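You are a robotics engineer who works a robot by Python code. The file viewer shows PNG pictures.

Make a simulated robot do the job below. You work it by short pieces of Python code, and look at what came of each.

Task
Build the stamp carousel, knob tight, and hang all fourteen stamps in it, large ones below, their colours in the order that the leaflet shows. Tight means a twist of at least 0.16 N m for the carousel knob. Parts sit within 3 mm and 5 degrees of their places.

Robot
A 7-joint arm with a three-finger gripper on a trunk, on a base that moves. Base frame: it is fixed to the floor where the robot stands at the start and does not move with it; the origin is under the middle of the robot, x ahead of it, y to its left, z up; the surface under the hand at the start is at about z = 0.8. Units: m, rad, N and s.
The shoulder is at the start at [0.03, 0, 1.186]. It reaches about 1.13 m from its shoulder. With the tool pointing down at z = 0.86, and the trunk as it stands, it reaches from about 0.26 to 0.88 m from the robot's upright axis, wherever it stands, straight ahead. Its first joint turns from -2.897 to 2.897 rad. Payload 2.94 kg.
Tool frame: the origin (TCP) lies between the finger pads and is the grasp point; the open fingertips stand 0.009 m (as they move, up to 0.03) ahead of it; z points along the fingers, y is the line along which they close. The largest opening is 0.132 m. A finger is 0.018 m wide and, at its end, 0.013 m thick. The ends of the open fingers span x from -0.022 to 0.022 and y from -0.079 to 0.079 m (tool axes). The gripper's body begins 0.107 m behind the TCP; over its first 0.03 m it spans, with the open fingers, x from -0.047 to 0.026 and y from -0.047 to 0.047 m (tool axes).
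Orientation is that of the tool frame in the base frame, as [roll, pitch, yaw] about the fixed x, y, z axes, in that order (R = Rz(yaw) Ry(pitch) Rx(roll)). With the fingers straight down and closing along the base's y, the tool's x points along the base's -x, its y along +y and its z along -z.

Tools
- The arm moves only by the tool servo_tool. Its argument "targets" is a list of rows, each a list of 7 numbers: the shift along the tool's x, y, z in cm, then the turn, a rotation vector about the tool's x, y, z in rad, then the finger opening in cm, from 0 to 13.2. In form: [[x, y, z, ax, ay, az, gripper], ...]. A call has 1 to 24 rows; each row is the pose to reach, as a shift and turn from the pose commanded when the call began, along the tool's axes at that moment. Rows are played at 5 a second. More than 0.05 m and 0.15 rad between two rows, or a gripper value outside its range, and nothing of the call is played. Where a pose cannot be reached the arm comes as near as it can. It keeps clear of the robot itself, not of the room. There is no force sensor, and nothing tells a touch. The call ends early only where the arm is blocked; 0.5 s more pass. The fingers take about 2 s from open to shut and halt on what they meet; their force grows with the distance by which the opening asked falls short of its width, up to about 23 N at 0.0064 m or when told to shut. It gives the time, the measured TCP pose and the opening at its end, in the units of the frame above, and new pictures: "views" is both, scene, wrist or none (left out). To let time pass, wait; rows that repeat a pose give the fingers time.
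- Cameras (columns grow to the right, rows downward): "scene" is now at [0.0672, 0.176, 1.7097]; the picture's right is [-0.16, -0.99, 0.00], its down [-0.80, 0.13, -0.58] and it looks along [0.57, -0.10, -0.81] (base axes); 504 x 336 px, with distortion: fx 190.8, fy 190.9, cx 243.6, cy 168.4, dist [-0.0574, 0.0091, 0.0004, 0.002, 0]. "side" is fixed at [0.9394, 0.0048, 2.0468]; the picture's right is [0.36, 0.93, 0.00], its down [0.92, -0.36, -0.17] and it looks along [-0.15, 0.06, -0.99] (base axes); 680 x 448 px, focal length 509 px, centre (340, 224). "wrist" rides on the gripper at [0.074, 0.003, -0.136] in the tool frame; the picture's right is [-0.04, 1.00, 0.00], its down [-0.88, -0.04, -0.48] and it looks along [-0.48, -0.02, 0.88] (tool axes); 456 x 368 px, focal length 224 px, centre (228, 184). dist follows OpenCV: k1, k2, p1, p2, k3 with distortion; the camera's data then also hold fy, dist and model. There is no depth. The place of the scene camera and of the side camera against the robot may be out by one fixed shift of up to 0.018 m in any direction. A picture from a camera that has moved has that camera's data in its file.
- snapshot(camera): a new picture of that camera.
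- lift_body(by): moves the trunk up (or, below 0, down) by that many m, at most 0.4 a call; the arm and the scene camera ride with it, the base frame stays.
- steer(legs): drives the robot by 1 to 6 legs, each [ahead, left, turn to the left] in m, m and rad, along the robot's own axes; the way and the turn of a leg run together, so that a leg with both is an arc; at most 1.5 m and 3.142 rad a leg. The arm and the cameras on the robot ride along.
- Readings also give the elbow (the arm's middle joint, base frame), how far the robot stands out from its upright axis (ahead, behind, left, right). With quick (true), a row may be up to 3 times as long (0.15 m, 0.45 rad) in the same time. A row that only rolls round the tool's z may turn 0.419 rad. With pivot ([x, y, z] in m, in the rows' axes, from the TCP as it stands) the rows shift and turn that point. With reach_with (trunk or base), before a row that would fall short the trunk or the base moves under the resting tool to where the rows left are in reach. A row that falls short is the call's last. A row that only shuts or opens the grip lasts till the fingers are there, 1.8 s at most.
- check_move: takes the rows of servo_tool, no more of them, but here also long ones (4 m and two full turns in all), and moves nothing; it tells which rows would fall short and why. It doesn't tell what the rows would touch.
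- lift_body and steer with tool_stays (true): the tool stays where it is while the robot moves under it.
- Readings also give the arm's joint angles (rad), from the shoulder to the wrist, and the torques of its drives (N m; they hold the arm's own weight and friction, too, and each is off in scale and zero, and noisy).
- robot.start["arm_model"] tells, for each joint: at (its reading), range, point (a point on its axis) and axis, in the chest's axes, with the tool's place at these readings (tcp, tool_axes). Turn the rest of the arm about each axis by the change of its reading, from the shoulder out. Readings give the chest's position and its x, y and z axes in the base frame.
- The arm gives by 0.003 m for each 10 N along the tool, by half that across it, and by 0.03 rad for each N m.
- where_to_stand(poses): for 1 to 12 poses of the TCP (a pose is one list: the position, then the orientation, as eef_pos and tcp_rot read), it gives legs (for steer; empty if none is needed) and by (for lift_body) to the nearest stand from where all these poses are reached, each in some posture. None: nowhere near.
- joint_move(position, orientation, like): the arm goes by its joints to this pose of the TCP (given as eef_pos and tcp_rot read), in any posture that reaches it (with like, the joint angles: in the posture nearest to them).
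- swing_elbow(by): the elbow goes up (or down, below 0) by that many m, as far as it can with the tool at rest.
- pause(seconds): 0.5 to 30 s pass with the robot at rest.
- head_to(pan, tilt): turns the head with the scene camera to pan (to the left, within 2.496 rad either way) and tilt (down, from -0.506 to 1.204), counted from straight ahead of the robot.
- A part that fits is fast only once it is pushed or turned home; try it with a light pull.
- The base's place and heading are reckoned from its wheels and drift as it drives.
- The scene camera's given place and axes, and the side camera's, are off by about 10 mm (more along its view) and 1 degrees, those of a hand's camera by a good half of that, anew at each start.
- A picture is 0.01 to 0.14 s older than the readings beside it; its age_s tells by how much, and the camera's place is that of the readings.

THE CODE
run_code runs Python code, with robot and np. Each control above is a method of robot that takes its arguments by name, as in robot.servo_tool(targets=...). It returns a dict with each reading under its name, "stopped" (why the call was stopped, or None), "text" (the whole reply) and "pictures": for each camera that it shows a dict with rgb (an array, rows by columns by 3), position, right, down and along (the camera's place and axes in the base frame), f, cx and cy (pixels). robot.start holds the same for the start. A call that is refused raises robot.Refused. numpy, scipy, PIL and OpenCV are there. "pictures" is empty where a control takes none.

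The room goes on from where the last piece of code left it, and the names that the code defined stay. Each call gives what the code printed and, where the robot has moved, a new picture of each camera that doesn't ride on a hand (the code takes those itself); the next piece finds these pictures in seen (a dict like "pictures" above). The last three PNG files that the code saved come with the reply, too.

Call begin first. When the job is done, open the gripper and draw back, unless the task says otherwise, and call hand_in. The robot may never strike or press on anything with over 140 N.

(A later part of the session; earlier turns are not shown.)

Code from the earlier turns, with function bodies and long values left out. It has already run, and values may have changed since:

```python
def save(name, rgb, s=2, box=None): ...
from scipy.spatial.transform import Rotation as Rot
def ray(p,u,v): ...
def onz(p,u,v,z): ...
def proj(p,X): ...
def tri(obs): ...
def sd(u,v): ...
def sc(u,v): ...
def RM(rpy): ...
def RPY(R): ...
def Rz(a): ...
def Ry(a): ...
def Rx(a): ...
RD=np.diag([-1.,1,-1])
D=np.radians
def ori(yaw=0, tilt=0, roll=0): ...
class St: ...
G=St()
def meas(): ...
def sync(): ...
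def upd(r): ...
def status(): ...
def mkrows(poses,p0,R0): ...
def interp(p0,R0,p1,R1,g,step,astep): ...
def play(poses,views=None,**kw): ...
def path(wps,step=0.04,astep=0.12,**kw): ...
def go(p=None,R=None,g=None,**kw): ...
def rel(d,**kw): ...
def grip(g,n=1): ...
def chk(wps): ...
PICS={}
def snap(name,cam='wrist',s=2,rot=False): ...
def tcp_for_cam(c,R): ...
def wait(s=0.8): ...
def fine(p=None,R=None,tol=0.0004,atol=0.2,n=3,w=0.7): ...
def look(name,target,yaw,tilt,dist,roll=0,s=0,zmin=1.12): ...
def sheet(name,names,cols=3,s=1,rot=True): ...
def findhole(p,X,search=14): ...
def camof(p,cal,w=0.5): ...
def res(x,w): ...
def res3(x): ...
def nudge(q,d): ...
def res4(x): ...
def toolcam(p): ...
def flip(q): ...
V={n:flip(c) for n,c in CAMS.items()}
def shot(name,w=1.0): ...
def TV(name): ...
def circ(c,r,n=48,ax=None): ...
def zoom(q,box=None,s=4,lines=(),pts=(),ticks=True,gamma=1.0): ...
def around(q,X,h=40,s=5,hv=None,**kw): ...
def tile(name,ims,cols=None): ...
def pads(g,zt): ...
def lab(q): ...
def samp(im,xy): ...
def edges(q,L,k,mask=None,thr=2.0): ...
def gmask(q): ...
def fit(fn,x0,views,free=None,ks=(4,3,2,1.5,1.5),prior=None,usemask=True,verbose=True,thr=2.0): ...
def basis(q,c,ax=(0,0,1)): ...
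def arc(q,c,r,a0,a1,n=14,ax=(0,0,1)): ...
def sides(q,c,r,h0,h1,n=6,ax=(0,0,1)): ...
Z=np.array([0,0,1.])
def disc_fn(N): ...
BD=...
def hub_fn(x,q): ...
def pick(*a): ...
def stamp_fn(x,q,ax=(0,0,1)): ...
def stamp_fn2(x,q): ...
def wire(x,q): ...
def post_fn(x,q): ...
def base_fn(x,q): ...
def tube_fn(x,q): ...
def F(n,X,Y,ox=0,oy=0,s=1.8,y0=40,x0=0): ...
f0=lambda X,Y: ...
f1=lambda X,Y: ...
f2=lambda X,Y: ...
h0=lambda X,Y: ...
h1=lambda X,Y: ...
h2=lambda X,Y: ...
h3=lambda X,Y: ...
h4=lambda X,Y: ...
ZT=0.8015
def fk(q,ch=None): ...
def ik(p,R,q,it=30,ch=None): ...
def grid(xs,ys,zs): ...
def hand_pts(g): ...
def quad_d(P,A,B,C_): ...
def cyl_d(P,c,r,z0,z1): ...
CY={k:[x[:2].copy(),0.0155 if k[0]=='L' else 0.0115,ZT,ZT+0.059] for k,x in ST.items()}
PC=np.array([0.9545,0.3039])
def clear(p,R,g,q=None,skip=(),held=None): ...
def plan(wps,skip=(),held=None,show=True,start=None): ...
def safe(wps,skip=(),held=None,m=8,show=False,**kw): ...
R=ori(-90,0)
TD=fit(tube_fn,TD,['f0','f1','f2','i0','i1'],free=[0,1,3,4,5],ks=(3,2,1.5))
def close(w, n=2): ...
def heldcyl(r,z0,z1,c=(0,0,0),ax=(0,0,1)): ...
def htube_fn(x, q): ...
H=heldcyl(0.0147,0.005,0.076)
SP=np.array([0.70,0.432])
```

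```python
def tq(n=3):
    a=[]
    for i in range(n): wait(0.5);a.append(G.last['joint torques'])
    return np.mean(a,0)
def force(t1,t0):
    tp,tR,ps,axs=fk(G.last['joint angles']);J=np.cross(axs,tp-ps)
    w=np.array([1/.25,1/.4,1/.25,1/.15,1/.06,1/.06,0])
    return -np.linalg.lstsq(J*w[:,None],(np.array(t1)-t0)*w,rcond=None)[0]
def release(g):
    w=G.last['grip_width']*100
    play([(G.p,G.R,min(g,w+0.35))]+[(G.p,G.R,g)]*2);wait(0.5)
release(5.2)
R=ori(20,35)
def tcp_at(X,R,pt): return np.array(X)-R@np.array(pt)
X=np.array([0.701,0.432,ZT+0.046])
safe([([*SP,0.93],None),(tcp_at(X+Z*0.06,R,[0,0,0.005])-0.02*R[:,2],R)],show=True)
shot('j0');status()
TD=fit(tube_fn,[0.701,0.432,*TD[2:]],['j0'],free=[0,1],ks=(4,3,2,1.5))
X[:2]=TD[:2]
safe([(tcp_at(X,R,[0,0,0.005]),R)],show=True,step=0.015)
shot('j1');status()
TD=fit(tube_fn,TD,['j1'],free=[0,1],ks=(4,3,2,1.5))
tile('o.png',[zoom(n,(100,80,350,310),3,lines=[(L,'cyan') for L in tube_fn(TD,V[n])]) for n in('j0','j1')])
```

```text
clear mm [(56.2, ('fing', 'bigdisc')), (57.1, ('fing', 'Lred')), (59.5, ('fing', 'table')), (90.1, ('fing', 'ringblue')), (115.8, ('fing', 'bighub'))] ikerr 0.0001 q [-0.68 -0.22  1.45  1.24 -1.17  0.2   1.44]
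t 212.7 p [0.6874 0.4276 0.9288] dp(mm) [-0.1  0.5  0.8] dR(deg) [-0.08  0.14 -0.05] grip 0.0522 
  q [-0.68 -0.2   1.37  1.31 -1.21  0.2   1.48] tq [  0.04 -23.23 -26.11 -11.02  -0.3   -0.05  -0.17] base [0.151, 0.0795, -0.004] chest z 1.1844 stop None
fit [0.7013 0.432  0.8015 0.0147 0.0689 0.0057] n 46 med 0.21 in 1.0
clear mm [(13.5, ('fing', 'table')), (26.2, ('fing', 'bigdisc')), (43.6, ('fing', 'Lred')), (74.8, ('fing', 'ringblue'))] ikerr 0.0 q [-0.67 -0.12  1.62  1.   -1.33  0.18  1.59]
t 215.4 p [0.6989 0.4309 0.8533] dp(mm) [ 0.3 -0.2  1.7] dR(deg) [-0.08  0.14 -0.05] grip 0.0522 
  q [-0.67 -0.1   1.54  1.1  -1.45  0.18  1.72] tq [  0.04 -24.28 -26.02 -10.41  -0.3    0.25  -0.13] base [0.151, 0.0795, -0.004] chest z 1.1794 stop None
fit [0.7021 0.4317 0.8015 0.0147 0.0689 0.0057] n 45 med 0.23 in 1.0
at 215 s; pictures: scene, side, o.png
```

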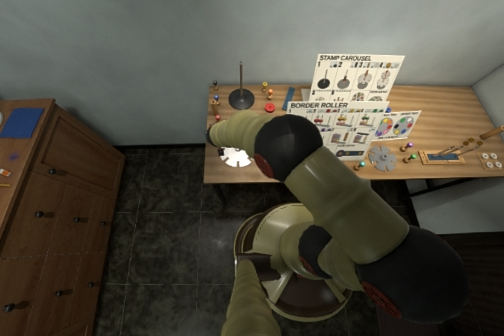

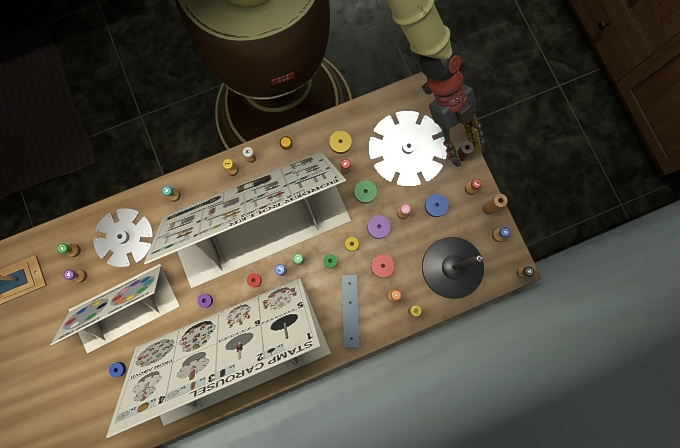

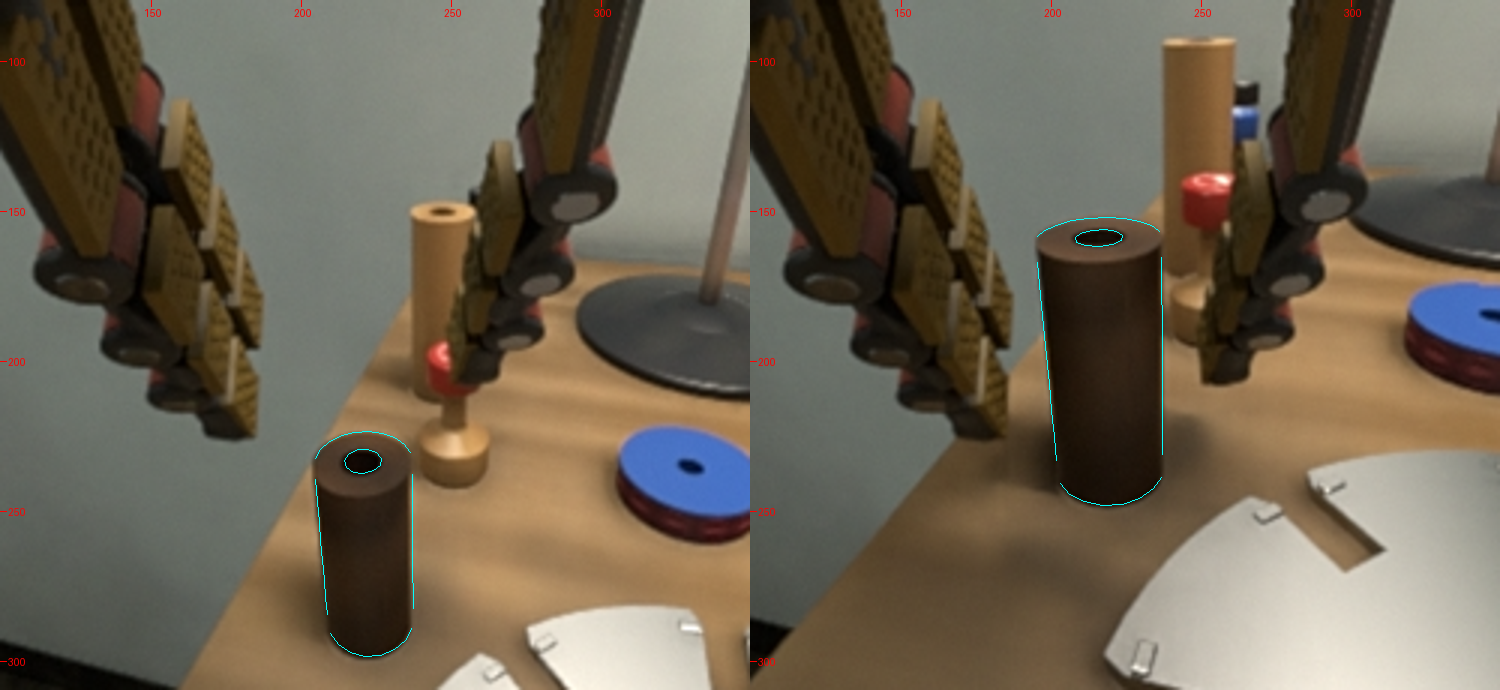

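```python
print(close(2.85));shot('j2',0);status()
rel([0,0,0.04],step=0.01);shot('j3');status()
tp,tR=V['j1']['tcp2'];top=tR.T@(TD[:3]+Z*0.069-tp);print(top,tR.T@Z)
for n in('j2','j3'):
    HX=fit(htube_fn,[*top,D(35),0,0.0147,0.069,0.0057],[TV(n)],free=[0,1,2,3,4],usemask=False,ks=(3,2,1.5),prior=[.003,.003,.003,.02,.02]);print(np.degrees(HX[3:5]))
tile('o.png',[zoom(TV(n),(150,130,300,280),4,lines=[(L,'cyan') for L in htube_fn(HX,TV(n))]) for n in('j2','j3')])
```

```text
0.0279
t 218.2 p [0.6991 0.431  0.8534] dp(mm) [ 0.5 -0.1  1.8] dR(deg) [-0.22 -0.03 -0.12] grip 0.0279 
  q [-0.68 -0.1   1.55  1.09 -1.46  0.19  1.73] tq [  0.18 -22.79 -25.42  -9.23  -0.19   0.26  -0.18] base [0.151, 0.0795, -0.004] chest z 1.1794 stop None
t 220.5 p [0.6993 0.4305 0.8922] dp(mm) [ 0.7 -0.6  0.6] dR(deg) [-0.22 -0.03 -0.12] grip 0.0279 
  q [-0.67 -0.12  1.4   1.23 -1.38  0.19  1.65] tq [  0.06 -24.89 -26.47 -10.82  -0.39   0.18  -0.1 ] base [0.151, 0.0795, -0.004] chest z 1.1794 stop None
[-0.0132 -0.0005 -0.012 ] [-0.5712 -0.001  -0.8208]
fit [-0.0121 -0.0003 -0.013   0.6098 -0.0033  0.0147  0.069   0.0057] n 54 med 0.17 in 0.93
[34.9374 -0.1902]
fit [-0.0121 -0.0003 -0.013   0.6093 -0.0029  0.0147  0.069   0.0057] n 54 med 0.18 in 0.98
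[34.9078 -0.1667]
at 220 s; pictures: scene, side, o.png
```

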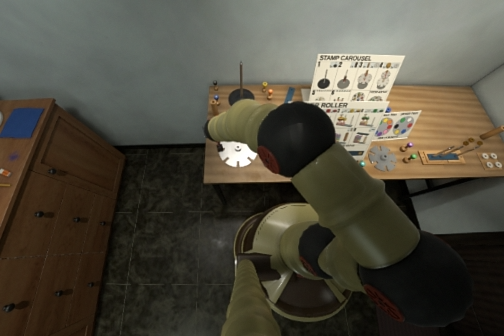

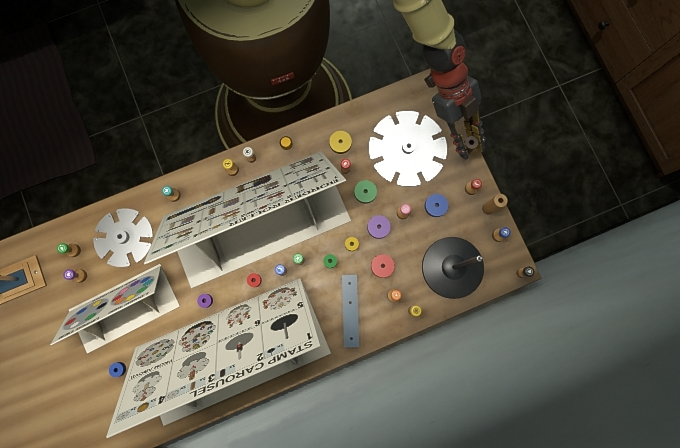

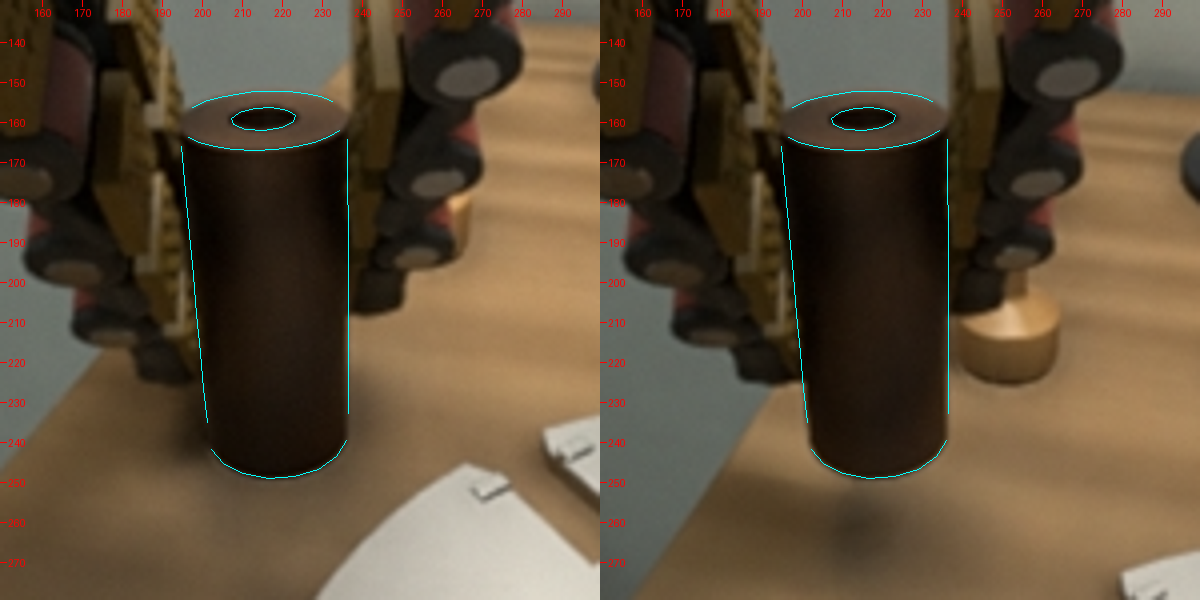

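```python
up=np.array([-0.572,0.001,-0.820]);up/=np.linalg.norm(up);topT=np.array([-0.0126,-0.0003,-0.0125]);botT=topT-0.069*up
H=heldcyl(0.0147,0,0.069,botT,up)
R=ori(16,35)
P=lambda z,dx=(0,0):tcp_at([*(PC+dx),z],R,botT)
plan([([0.72,0.42,1.16],None),(P(1.10),R),(P(1.066),None),(P(0.825),None)],held=H,skip=['post','base'])
safe([([0.72,0.42,1.16],None),(P(1.10),R),(P(1.066),None)],held=H,show=True)
shot('k0');status()
def postbase_fn(x,q):
    c=np.array([x[0],x[1],0]);o=sides(q,c,0.0056,0.85,1.03,20)+sides(q,c,0.0033,1.044,1.051,3)
    return o+[arc(q,[x[0],x[1],x[2]+0.8061],0.0748,100,260,20),arc(q,[x[0],x[1],x[2]+0.8011],0.0748,-70,70,20)]
def heldpos(n,pt):
    tp,tR=V[n]['tcp2'];return tp+tR@pt
x=fit(postbase_fn,[*PC,0],['k0'],free=[0,1],ks=(3,2,1.5));print('bottom',heldpos('k0',botT),'top',heldpos('k0',topT))
zoom('k0',(130,130,310,368),4,lines=[(L,'cyan') for L in postbase_fn(x,V['k0'])]).save('o.png')
```

```text
clear mm [(38.7, ('fing', 'table')), (52.8, ('fing', 'Lred')), (54.2, ('held', 'bigdisc')), (58.2, ('held', 'Lred')), (65.4, ('cam', 'Lpink'))] ikerr 0.0002 q [-0.28  0.78  0.3   1.43  0.11  0.01 -0.11]
clear mm [(15.1, ('held', 'post')), (27.8, ('fing', 'post')), (52.8, ('fing', 'Lred')), (54.2, ('held', 'bigdisc')), (58.2, ('held', 'Lred'))] ikerr 0.0002 q [-0.28  0.54  0.09  1.52  0.01  0.38 -0.01]
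t 225.4 p [0.9503 0.3017 1.116 ] dp(mm) [-1.  -1.7 -1.5] dR(deg) [-0.21  0.11  0.13] grip 0.0279 
  q [-0.28  0.47  0.22  1.47  0.    0.37 -0.01] tq [  0.04 -36.11 -26.43 -13.23  -0.02  -1.28  -0.14] base [0.151, 0.0795, -0.004] chest z 1.1867 stop None
fit [0.9541 0.3044 0.    ] n 50 med 0.17 in 0.92
bottom [0.9544 0.3017 1.064 ] top [0.9544 0.302  1.133 ]
at 225 s; pictures: scene, side, o.png
```

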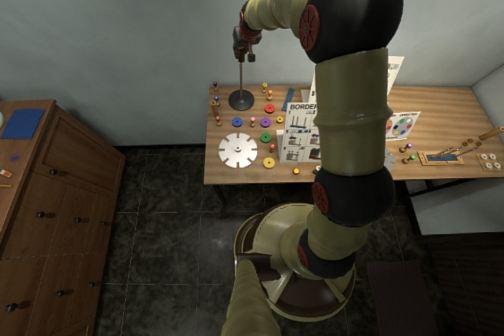

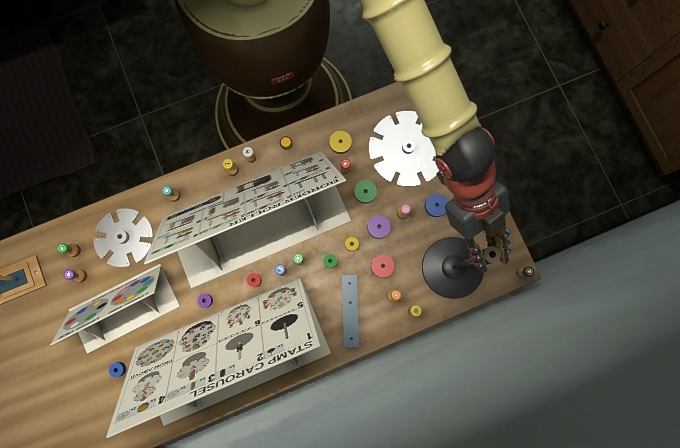

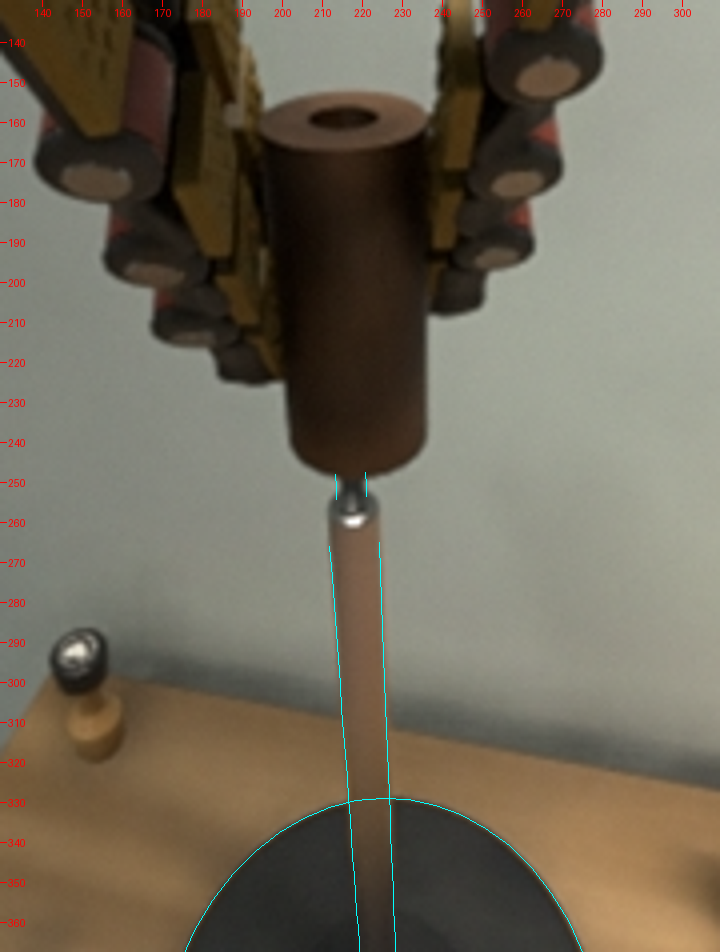

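```python
rel([0,0,0.03])
def trunk(by):
    p,R=G.p.copy(),G.R.copy()
    r=upd(robot.lift_body(by=by,tool_stays=True))
    if r['stopped']: print(r['stopped'])
    wait(1.0);status()
    return p,R
trunk(-0.13)
grip(G.g);wait(1);status()
plan([(P(1.066),None),(P(0.825),None)],held=H,skip=['post','base'])
```

```text
t 229.7 p [0.9496 0.3034 1.1453] dp(mm) [-1.7  0.  -2.2] dR(deg) [-0.21  0.11  0.13] grip 0.0279 
  q [-0.28  0.4   0.11  1.33  0.    0.69 -0.  ] tq [ -0.05 -34.26 -26.16 -14.85   0.02  -1.28  -0.14] base [0.151, 0.0795, -0.004] chest z 1.056 stop None
t 231.7 p [0.9487 0.3007 1.1471] dp(mm) [-2.6 -2.7 -0.4] dR(deg) [-0.21  0.11  0.13] grip 0.0279 
  q [-0.28  0.39  0.11  1.33  0.    0.69 -0.  ] tq [  0.19 -33.77 -26.11 -14.67  -0.06  -1.21  -0.15] base [0.151, 0.0795, -0.004] chest z 1.056 stop None
clear mm [(38.7, ('fing', 'table')), (65.4, ('cam', 'Lpink')), (93.3, ('fing', 'Lblue')), (98.1, ('fore', 'BR')), (103.2, ('fing', 'wall'))] ikerr 0.0002 q [-0.28  0.57  0.32  1.44  0.    0.19 -0.  ]
at 232 s; pictures: scene, side
```

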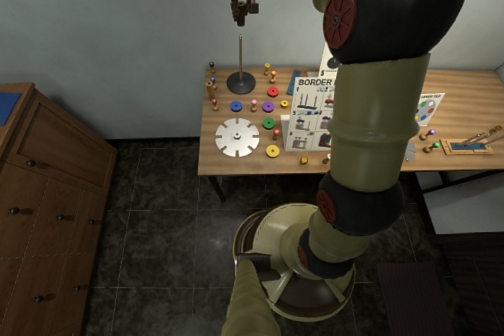

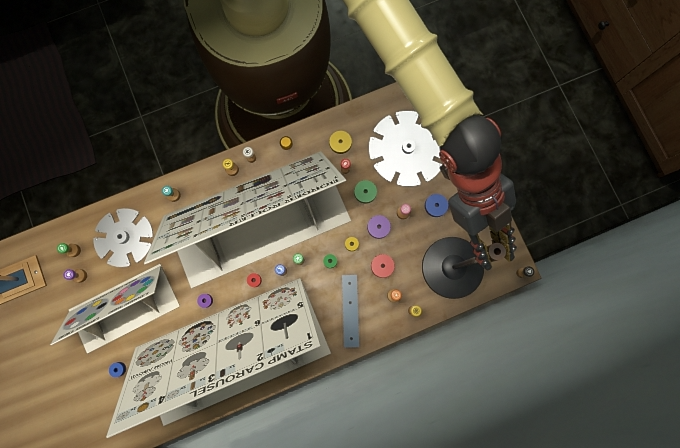

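```python
def misal(n='tmp',pt=None,w=0.8):
    shot(n,w);x=fit(postbase_fn,[*PC,0],[n],free=[0,1],ks=(4,2,1.5),verbose=False)
    b=heldpos(n,botT if pt is None else pt);return b[:2]-x[:2],b[2]
go(P(1.072))
for d in [(0,0),(0,1),(0,2),(0,3),(0,4),(0,3),(0,2),(0,1),(0,0),(0,2),(1,2),(2,2),(3,2),(2,2),(1,2),(0,2)]:
    go(P(1.072,np.array(d)*1e-3));e,z=misal();print(d,'vis',(e*1e3).round(1),round(z,4),'read',((meas()[0]-P(1.072))*1e3).round(1),G.last['clock'],G.last['joint torques'][0])
```

```text
(0, 0) vis [-2.3 -2.3] 1.0712 read [-2.  -2.2 -0.3] 233.5 0.02
(0, 1) vis [-2.1 -1.2] 1.0711 read [-2.7  0.  -0.4] 234.7 0.21
(0, 2) vis [-2.7 -0.9] 1.0708 read [-2.9  0.5 -0.3] 235.9 -0.04
(0, 3) vis [-3.4  0.5] 1.071 read [-3.6  1.5 -1. ] 237.4 0.4
(0, 4) vis [-2.2  1.7] 1.0703 read [-2.8  1.6 -1.5] 238.6 -0.1
(0, 3) vis [-2.3  1.7] 1.0703 read [-2.8  1.6 -1.5] 239.6 0.27
(0, 2) vis [-2.8 -0.3] 1.0711 read [-2.8  0.5 -0.2] 240.9 0.27
(0, 1) vis [-2.1 -1.1] 1.0705 read [-2.3 -1.  -1.4] 242.2 0.08
(0, 0) vis [-2.6 -3. ] 1.0719 read [-2.6 -2.  -0.1] 243.4 -0.19
(0, 2) vis [-1.6 -0.6] 1.0709 read [-1.9  0.1 -1.1] 244.7 -0.05
(1, 2) vis [-0.7 -0.3] 1.0712 read [-0.9 -0.3 -0.6] 246.2 0.0
(2, 2) vis [-0.4 -0.1] 1.0711 read [-0.6 -0.1 -0.6] 247.3 0.26
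(3, 2) vis [ 1.4 -0.9] 1.0707 read [ 1.4  0.7 -1.3] 248.7 0.16
(2, 2) vis [ 0.6 -0.6] 1.0701 read [-0.1 -0.1 -1.7] 250.1 -0.21
(1, 2) vis [-1.3 -0.3] 1.0709 read [-1.3 -0.1 -0.6] 251.5 0.38
(0, 2) vis [-1.9 -0.2] 1.0707 read [-2.4  0.8 -0.4] 252.7 0.02
at 253 s; pictures: scene, side
```

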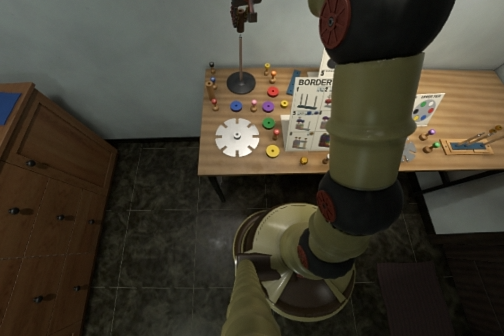

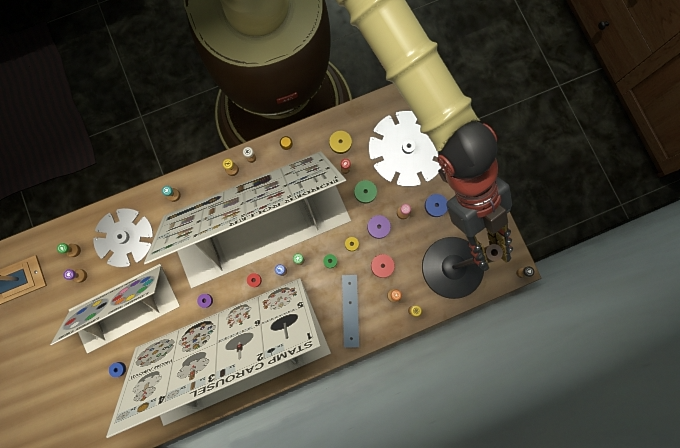

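```python
G.p=G.p+[-0.0023,-0.0023,-0.0008]
go(P(1.062));e,z=misal('k1');print(e*1e3,z)
def descend(fnP,zs,lim=8,n=2,t0=None,verbose=True,step=0.006):
    t0=tq(3) if t0 is None else t0
    for z in zs:
        go(fnP(z),step=step);t=tq(n);f=force(t,t0)
        if verbose: print(round(z,4),'F',f.round(1),'dp',((meas()[0]-G.p)*1e3).round(1),'q6',G.last['joint angles'][5])
        if np.linalg.norm(f)>lim: print('force limit');return False
    return True
descend(P,[1.052,1.046,1.041,1.036,1.028,1.015])
shot('k2',0)
tile('o.png',[zoom(n,(150,140,290,330),4) for n in('k1','k2')])
```

```text
[0.5357 0.7426] 1.0613365376917412
1.052 F [ 0.4  0.1 -0.4] dp [-0.3  1.6 -0.3] q6 0.604
1.046 F [ 0.3 -0.1 -0.2] dp [ 0.2  2.  -0.7] q6 0.59
1.041 F [ 0.5 -0.2 -0.5] dp [ 0.4  0.4 -0.5] q6 0.581
1.036 F [ 0.1 -0.4 -0.5] dp [ 0.1  1.3 -1.9] q6 0.571
1.028 F [ 0.2 -0.6 -0.7] dp [ 0.2  1.  -1. ] q6 0.553
1.015 F [ 2.4 -0.8  0.4] dp [-0.8  0.1 -1.4] q6 0.524
at 266 s; pictures: scene, side, o.png
```

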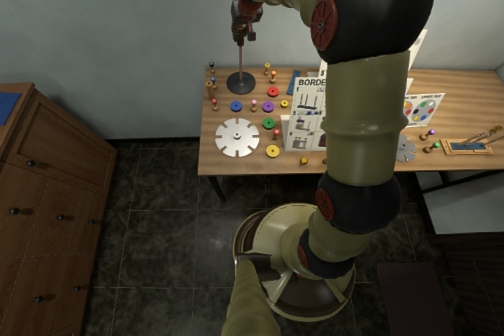

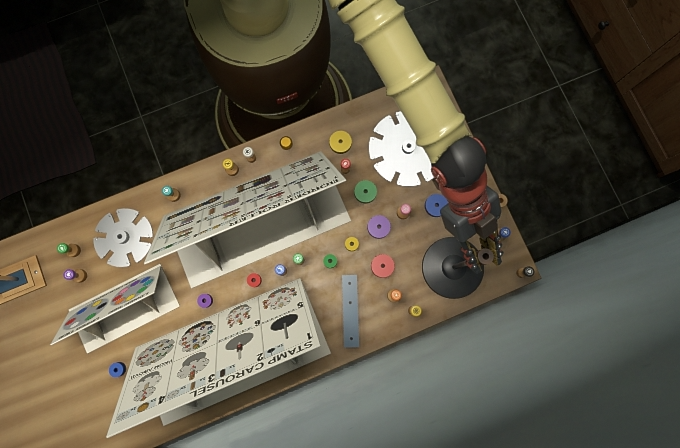

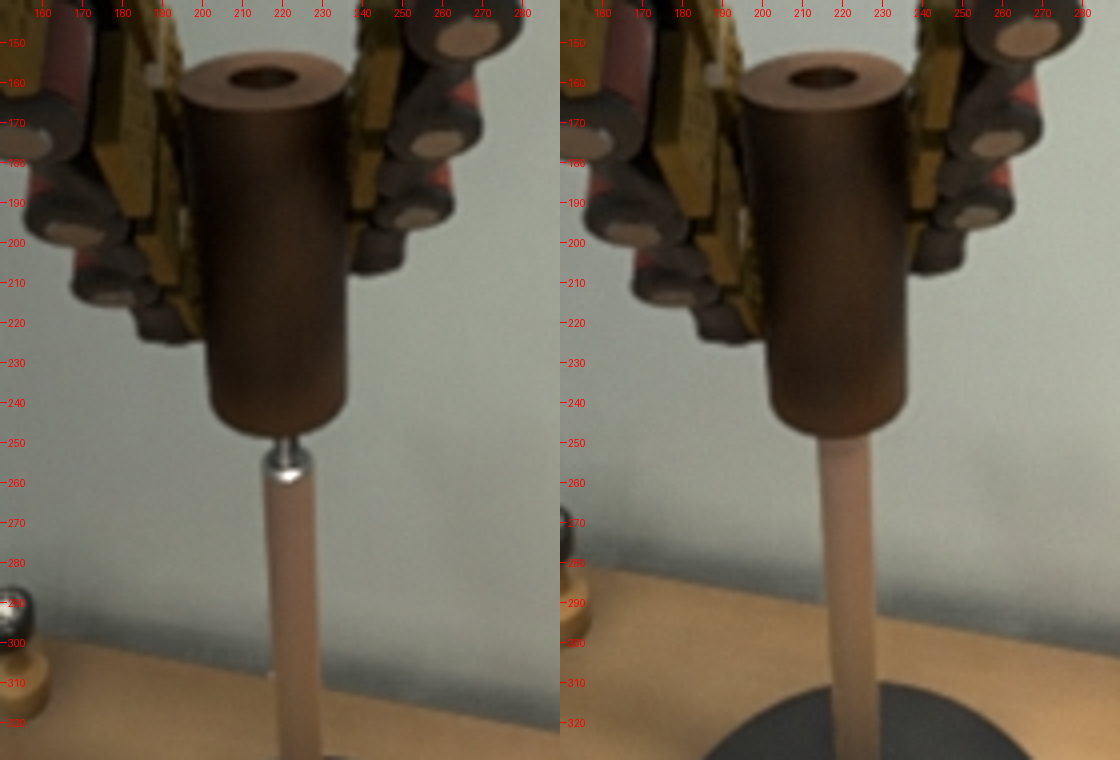

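```python
LOG=[]
def upd(r):
    if 'eef_pos' in r:
        G.last=r;LOG.append((r['clock'],np.array(r['joint angles']),np.array(r['joint torques']),np.array(r['eef_pos']),np.array(r['tcp_rot']),r['grip_width'],getattr(G,'tag','')))
    return r
def descend2(fnP,zs,lim=5,n=2,step=0.006):
    t0=tq(2)
    for z in zs:
        go(fnP(z),step=step);t=tq(n);f=force(t,t0);t0=t
        print(round(z,4),'dF',f.round(1),'dp',((meas()[0]-G.p)*1e3).round(1),'q6',G.last['joint angles'][5])
        if np.linalg.norm(f)>lim: print('force limit');return False
    return True
if descend2(P,[1.0,0.98,0.96,0.94,0.92,0.90,0.88,0.86,0.845]): pass
shot('k3',0);print(fit(postbase_fn,[*PC,0],['k3'],free=[0,1],ks=(4,2,1.5)))
zoom('k3',(120,60,320,340),3.5).save('o.png')
```

```text
1.0 dF [-2.5  0.3 -0.8] dp [ 0.   0.9 -1.5] q6 0.499
0.98 dF [ 0.3 -0.7  0.1] dp [-1.4  0.8 -0.4] q6 0.461
0.96 dF [ 1.1 -1.9  1.2] dp [-1.1  1.1 -0. ] q6 0.422
0.94 dF [-0.3  3.6 -0.7] dp [ 0.6  1.4 -0. ] q6 0.387
0.92 dF [ 0.1 -0.1 -0. ] dp [-0.5  1.1  0.1] q6 0.349
0.9 dF [ 0.4 -0.2 -0.6] dp [ 0.3  1.  -0.9] q6 0.314
0.88 dF [ 0.1 -2.4  0.1] dp [-0.4  0.2 -0.4] q6 0.279
0.86 dF [ 0.1 -0.8  1. ] dp [-0.9  1.7 -0.2] q6 0.248
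0.845 dF [ 2.5  3.4 -0.7] dp [ 0.   0.5 -0.2] q6 0.22
fit [0.9546 0.3042 0.    ] n 44 med 0.37 in 0.93
[0.9546 0.3042 0.    ]
at 286 s; pictures: scene, side, o.png
```

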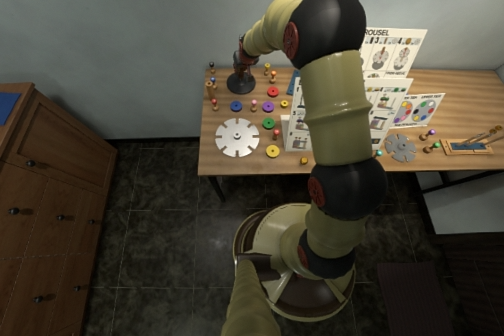

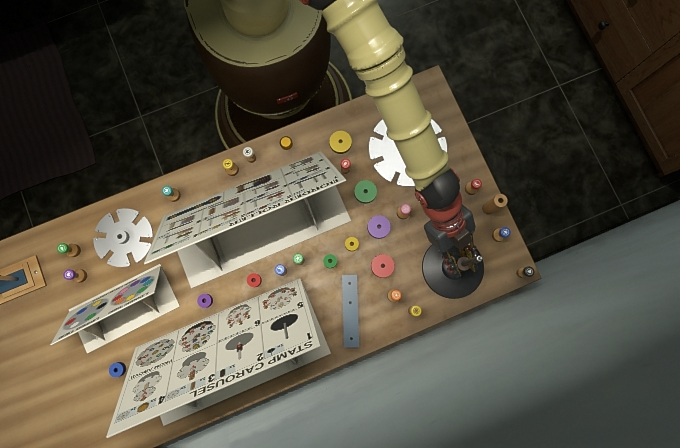

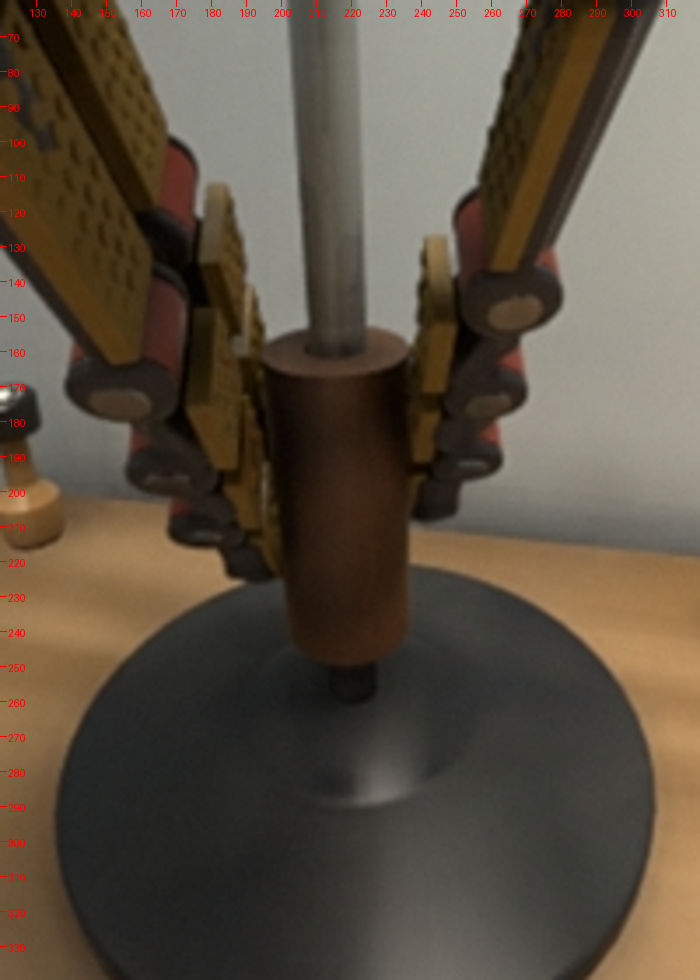

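```python
t0=tq(3)
for z in [0.836,0.832,0.830,0.8285,0.827,0.8255,0.824,0.8225,0.821]:
    go(P(z),step=0.004);f=force(tq(2),t0);print(z,f.round(1),((meas()[0]-G.p)*1e3).round(1))
    if f[2]>3.5: break
shot('k4',0)
zoom('k4',(150,120,300,300),4).save('o.png')
```

```text
0.836 [-1.4 -0.8 -0.7] [-0.6 -0.2 -1. ]
0.832 [-0.1 -0.2  0.9] [-0.4  1.1  0.1]
0.83 [-1.6  0.5 -0.7] [-0.1 -0.4  0.9]
0.8285 [-1.9 -1.6  0.3] [-1.   0.5  0.1]
0.827 [-0.4 -0.3  1. ] [-0.5  1.2  0.3]
0.8255 [ 0.1 -0.1  0.6] [-0.1  0.9 -0.3]
0.824 [-1.2  0.7 -0.4] [-0.1  1.6 -0.2]
0.8225 [-0.4  0.2  3.1] [-0.3  1.5  1.3]
0.821 [-1.1  0.4  6.6] [-0.3  1.5  2.7]
at 301 s; pictures: scene, side, o.png
```

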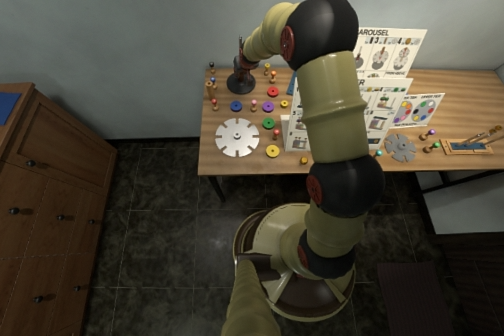

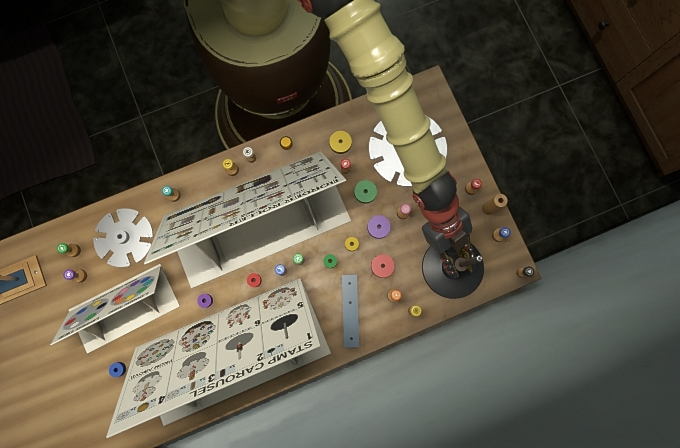

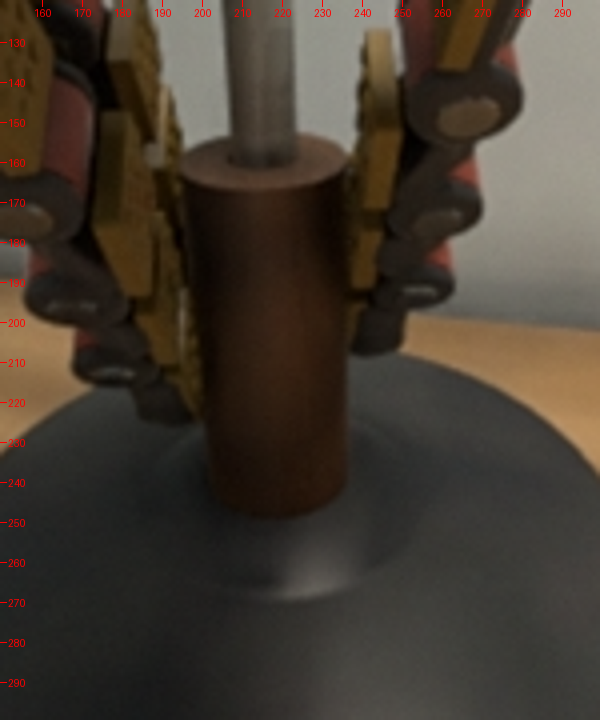

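```python
go(P(0.8235));release(5.5)
go(G.p-0.07*G.R[:,2],step=0.02);shot('k5')
CY['dark']=[PC,0.0147,0.8,0.8935]
print(fit(tube_fn,[*PC,0.8237,0.0147,0.069,0.0057],['k5'],free=[0,1,2],ks=(3,2,1.5)))
TILT=28
R=ori(1.5,TILT)
def hubpose(c,R,zs,tilt,x0=0.008,gap=0.0015):
    h=gap+(0.022-x0)*np.sin(D(tilt));return tcp_at([c[0],c[1],zs+h],R,[x0,0,0.029])
pg=hubpose(BD,R,0.8048,TILT)
safe([(G.p+[-0.05,0,0.05],None),(pg+[0,0,0.12],R),(pg+[0,0,0.03],R)],show=True)
shot('l0');status()
x=fit(disc_fn(8),BD,['l0'],free=[0,1,2,3],ks=(3,2,1.5),prior=[.02,.02,.02,1])
tile('o.png',[zoom('k5',(120,100,330,340),3),zoom('l0',(60,100,400,368),2.7,lines=[(L,'cyan') for L in disc_fn(8)(x,V['l0'])])])
```

```text
fit [0.9529 0.3033 0.8229 0.0147 0.069  0.0057] n 40 med 0.23 in 0.92
[0.9529 0.3033 0.8229 0.0147 0.069  0.0057]
clear mm [(18.8, ('fing', 'bighub')), (30.2, ('fing', 'post')), (31.4, ('fing', 'bigdisc')), (34.9, ('fing', 'table')), (38.2, ('fing', 'dark'))] ikerr 0.0001 q [-0.62 -0.2   0.88  1.85 -0.97  0.32  1.48]
t 311.3 p [0.6309 0.3149 0.8701] dp(mm) [-0.   0.4 -2.1] dR(deg) [-0.03  0.1   0.18] grip 0.0549 
  q [-0.62 -0.19  0.87  1.87 -1.    0.31  1.51] tq [ -0.06 -19.3  -22.    -9.67  -0.43   0.02  -0.13] base [0.151, 0.0795, -0.004] chest z 1.059 stop None
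fit [0.6387 0.3148 0.8043 0.0233 0.0985 0.0679 0.0062] n 121 med 0.24 in 0.89
at 311 s; pictures: scene, side, o.png
```

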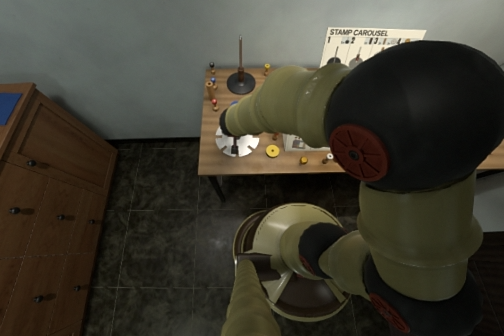

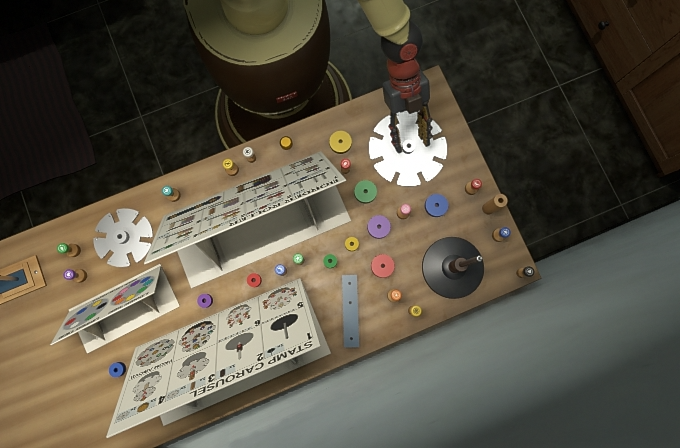

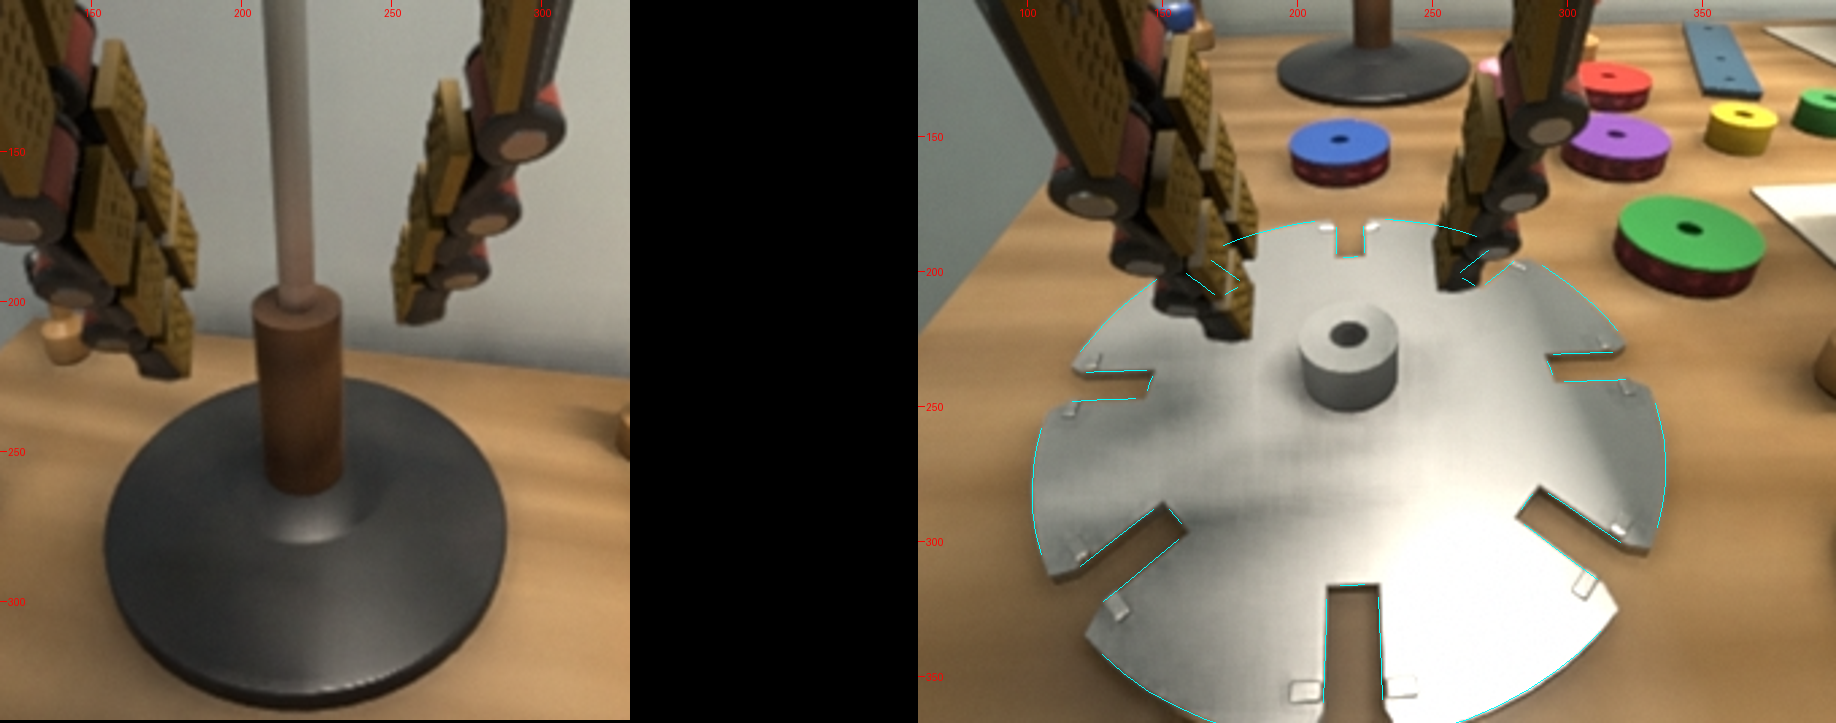

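```python
def corr(n): # what to add to a pose measured in picture n to get the command
    return V[n]['cmd'][0]-V[n]['tcp2'][0]
pg=hubpose(x,R,x[2],TILT)+corr('l0');print(pg,corr('l0'))
go(pg+Z*0.006,g=4.6,step=0.008);t0=tq(3)
go(pg,step=0.003);print(force(tq(2),t0));shot('l1',0)
def hdisc_fn(N,dims):
    f=disc_fn(N)
    def fn(x,q):
        Rm=Ry(x[3])@Rx(x[4])@RD
        return [L@Rm.T+x[:3] for L in f([0,0,0,x[5],*dims],q)]
    return fn
def TVm(n):
    q=TV(n);q['gw']=PICS[n]['gw'];return q
tp,tR=V['l1']['tcp2'];c0=tR.T@(x[:3]-tp)
hf=hdisc_fn(8,BD[4:7])
HD=fit(hf,[*c0,D(TILT),0,0],[TVm('l1')],ks=(3,2,1.5),prior=[.005,.005,.005,.05,.05,.1]);print(np.degrees(HD[3:]))
print('lowest corner above disc',(Ry(HD[3])@Rx(HD[4])@-Z)@(np.array([0.022,0.02,0.029])-HD[:3]))
print(close(3.2));print(force(tq(2),t0));shot('l2',0)
HD=fit(hf,HD,[TVm('l2')],ks=(3,2,1.5),prior=[.005,.005,.005,.05,.05,.1]);print(np.degrees(HD[3:]))
rel([0,0,0.012],step=0.003);print(force(tq(2),t0));shot('l3',0);status()
HD=fit(hf,HD,[TVm('l3')],ks=(4,3,2,1.5),prior=[.005,.005,.005,.05,.05,.1]);print(np.degrees(HD[3:]))
tile('o.png',[zoom('l1',(150,130,290,270),5),zoom(TVm('l3'),(60,100,400,368),2.7,lines=[(L,'cyan') for L in hf(HD,None)])])
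```

```text
[0.6318 0.3143 0.8438] [-0.0003 -0.0003  0.002 ]
[ 0.9281  0.2134 -0.7607]
fit [ 0.0115 -0.0011  0.0369  0.4868 -0.0043 -0.    ] n 121 med 0.23 in 0.86
[27.8917 -0.2481 -0.0002]
lowest corner above disc 0.0020332994936489057
0.0319
[0.6432 0.5341 2.4016]
fit [ 0.0115 -0.      0.0372  0.4853 -0.0068 -0.0002] n 125 med 0.22 in 0.86
[27.8083 -0.3876 -0.0116]
[ 0.2333  0.0445 -4.2988]
t 321.8 p [0.6323 0.3146 0.854 ] dp(mm) [ 0.5  0.3 -1.8] dR(deg) [ 0.08 -0.02  0.12] grip 0.0319 
  q [-0.61 -0.21  0.94  1.83 -1.05  0.3   1.56] tq [  0.3  -21.12 -25.47 -11.08  -0.56   0.03  -0.12] base [0.151, 0.0795, -0.004] chest z 1.0589 stop None
fit [ 0.0114 -0.      0.0372  0.4829 -0.0067 -0.0024] n 120 med 0.22 in 0.92
[27.6706 -0.3825 -0.136 ]
at 322 s; pictures: scene, side, o.png
```

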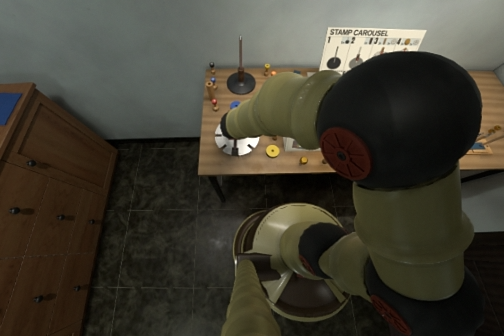

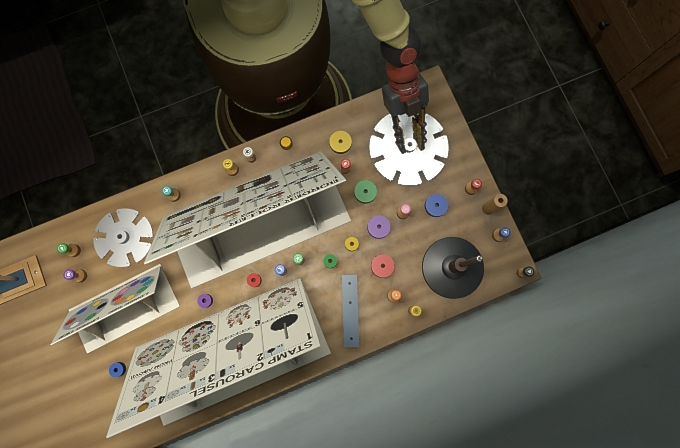

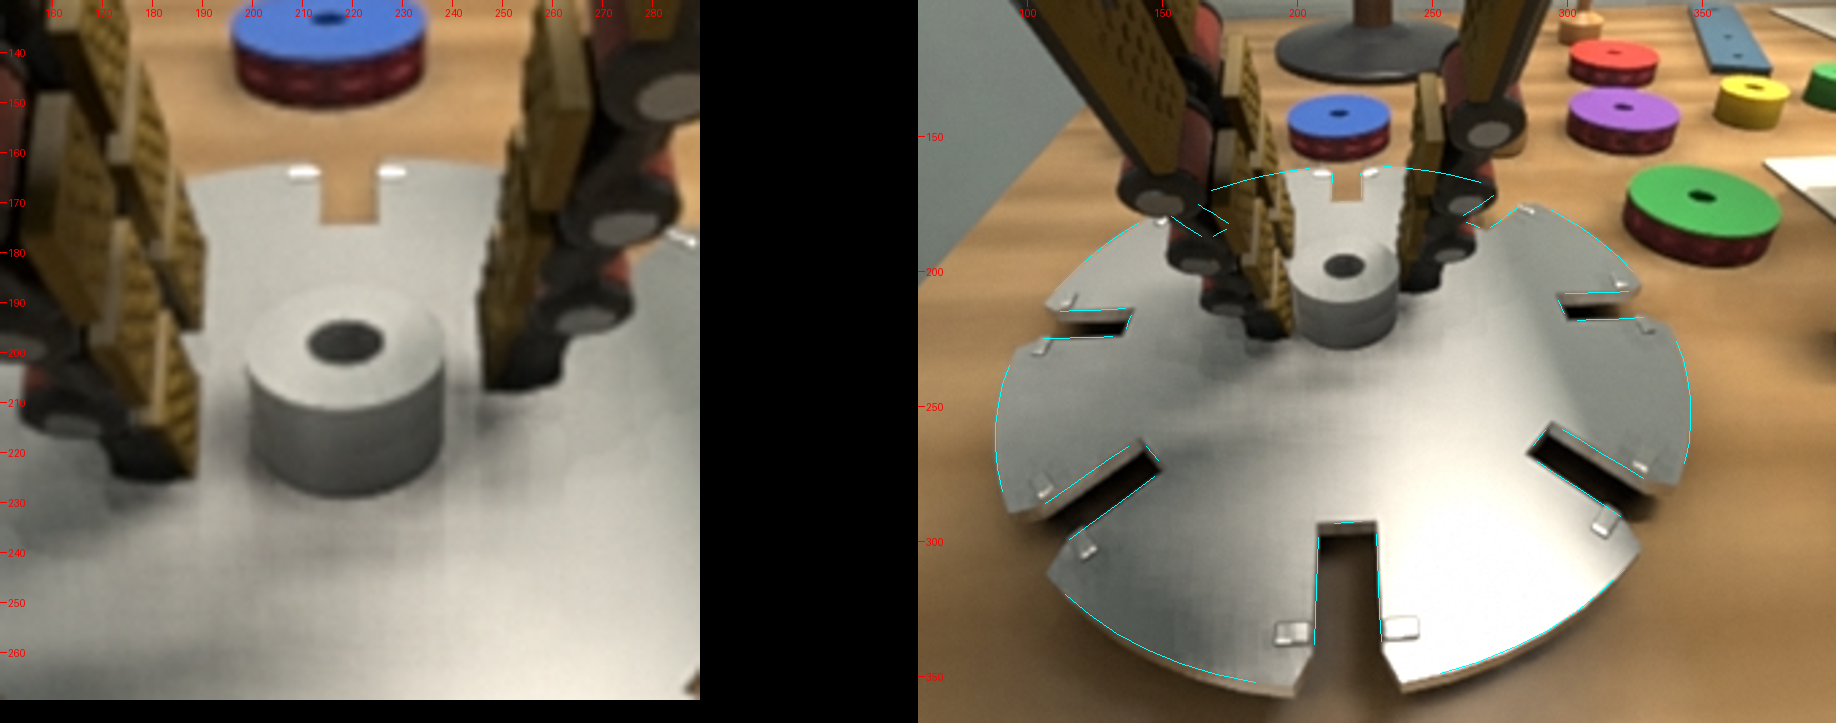

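```python
for k in('bighub','bigdisc'): CY.pop(k,None)
def heldgeom(HD):
    up=Ry(HD[3])@Rx(HD[4])@-Z;return up,HD[:3].copy()
up,cT=heldgeom(HD);botT=cT-0.004*up
H=np.vstack([circ(botT,0.099,24,up),circ(botT,0.05,12,up)])
def level(R,up): # smallest turn that makes the held axis vertical
    return Rot.align_vectors([Z],[R@up])[0].as_matrix()@R
R=level(ori(16,TILT),up)
safe([([0.64,0.33,0.97],None),([0.68,0.34,1.125],None),(P(1.085),R),(P(1.068),None)],held=H,show=True,step=0.025,astep=0.06)
def trim(n=3,amp=0.002,name='tmp'):
    # average the offset between command and readings at the present pose and take it out
    p,R=G.p.copy(),G.R.copy();ds=[];rs=[]
    for i in range(n):
        if i: go(p+Z*amp*(i%2*1.0+0.5));go(p)
        shot(name,0.9);tp,tR=V[name]['tcp2'];ds.append(tp-p);rs.append(Rot.from_matrix(tR@R.T).as_rotvec())
    d=np.mean(ds,0);r_=np.mean(rs,0);G.p=p+d;G.R=Rot.from_rotvec(r_).as_matrix()@R;go(p,R)
    print('trim',(d*1e3).round(1),'sd',(np.std(ds,0)*1e3).round(1),(r_*1e3).round(1))
trim();shot('m0');status()
HD=fit(hf,HD,[TVm('m0')],ks=(4,3,2,1.5),prior=[.005,.005,.005,.05,.05,.1]);print(np.degrees(HD[3:]),heldpos('m0',botT))
zoom('m0',(40,100,420,368),3,lines=[(L,'cyan') for L in sides(V['m0'],[*PC,0],0.0053,0.895,1.04)]).save('o.png')
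```

```text
clear mm [(23.5, ('fing', 'post')), (30.4, ('held', 'post')), (31.5, ('held', 'wall')), (32.1, ('held', 'ringgreen')), (32.6, ('fing', 'table'))] ikerr 0.0001 q [-0.28  0.46  0.17  1.2  -0.01  0.82  0.  ]
trim [-0.7  0.5 -0.7] sd [0.1 0.3 0.9] [-4.6 -0.6 -1.2]
t 333.2 p [0.9468 0.3027 1.1106] dp(mm) [-0.7  0.5  0.4] dR(deg) [ 0.28  0.13 -0.02] grip 0.0319 
  q [-0.28  0.42  0.21  1.2  -0.    0.82  0.01] tq [ -0.02 -38.63 -30.1  -16.62  -0.03  -1.4   -0.09] base [0.151, 0.0795, -0.004] chest z 1.06 stop None
fit [ 0.0114  0.      0.0373  0.4826 -0.0052 -0.0067] n 116 med 0.27 in 0.81
[27.6486 -0.2991 -0.3845] [0.9541 0.3044 1.0683]
at 333 s; pictures: scene, side, o.png
```

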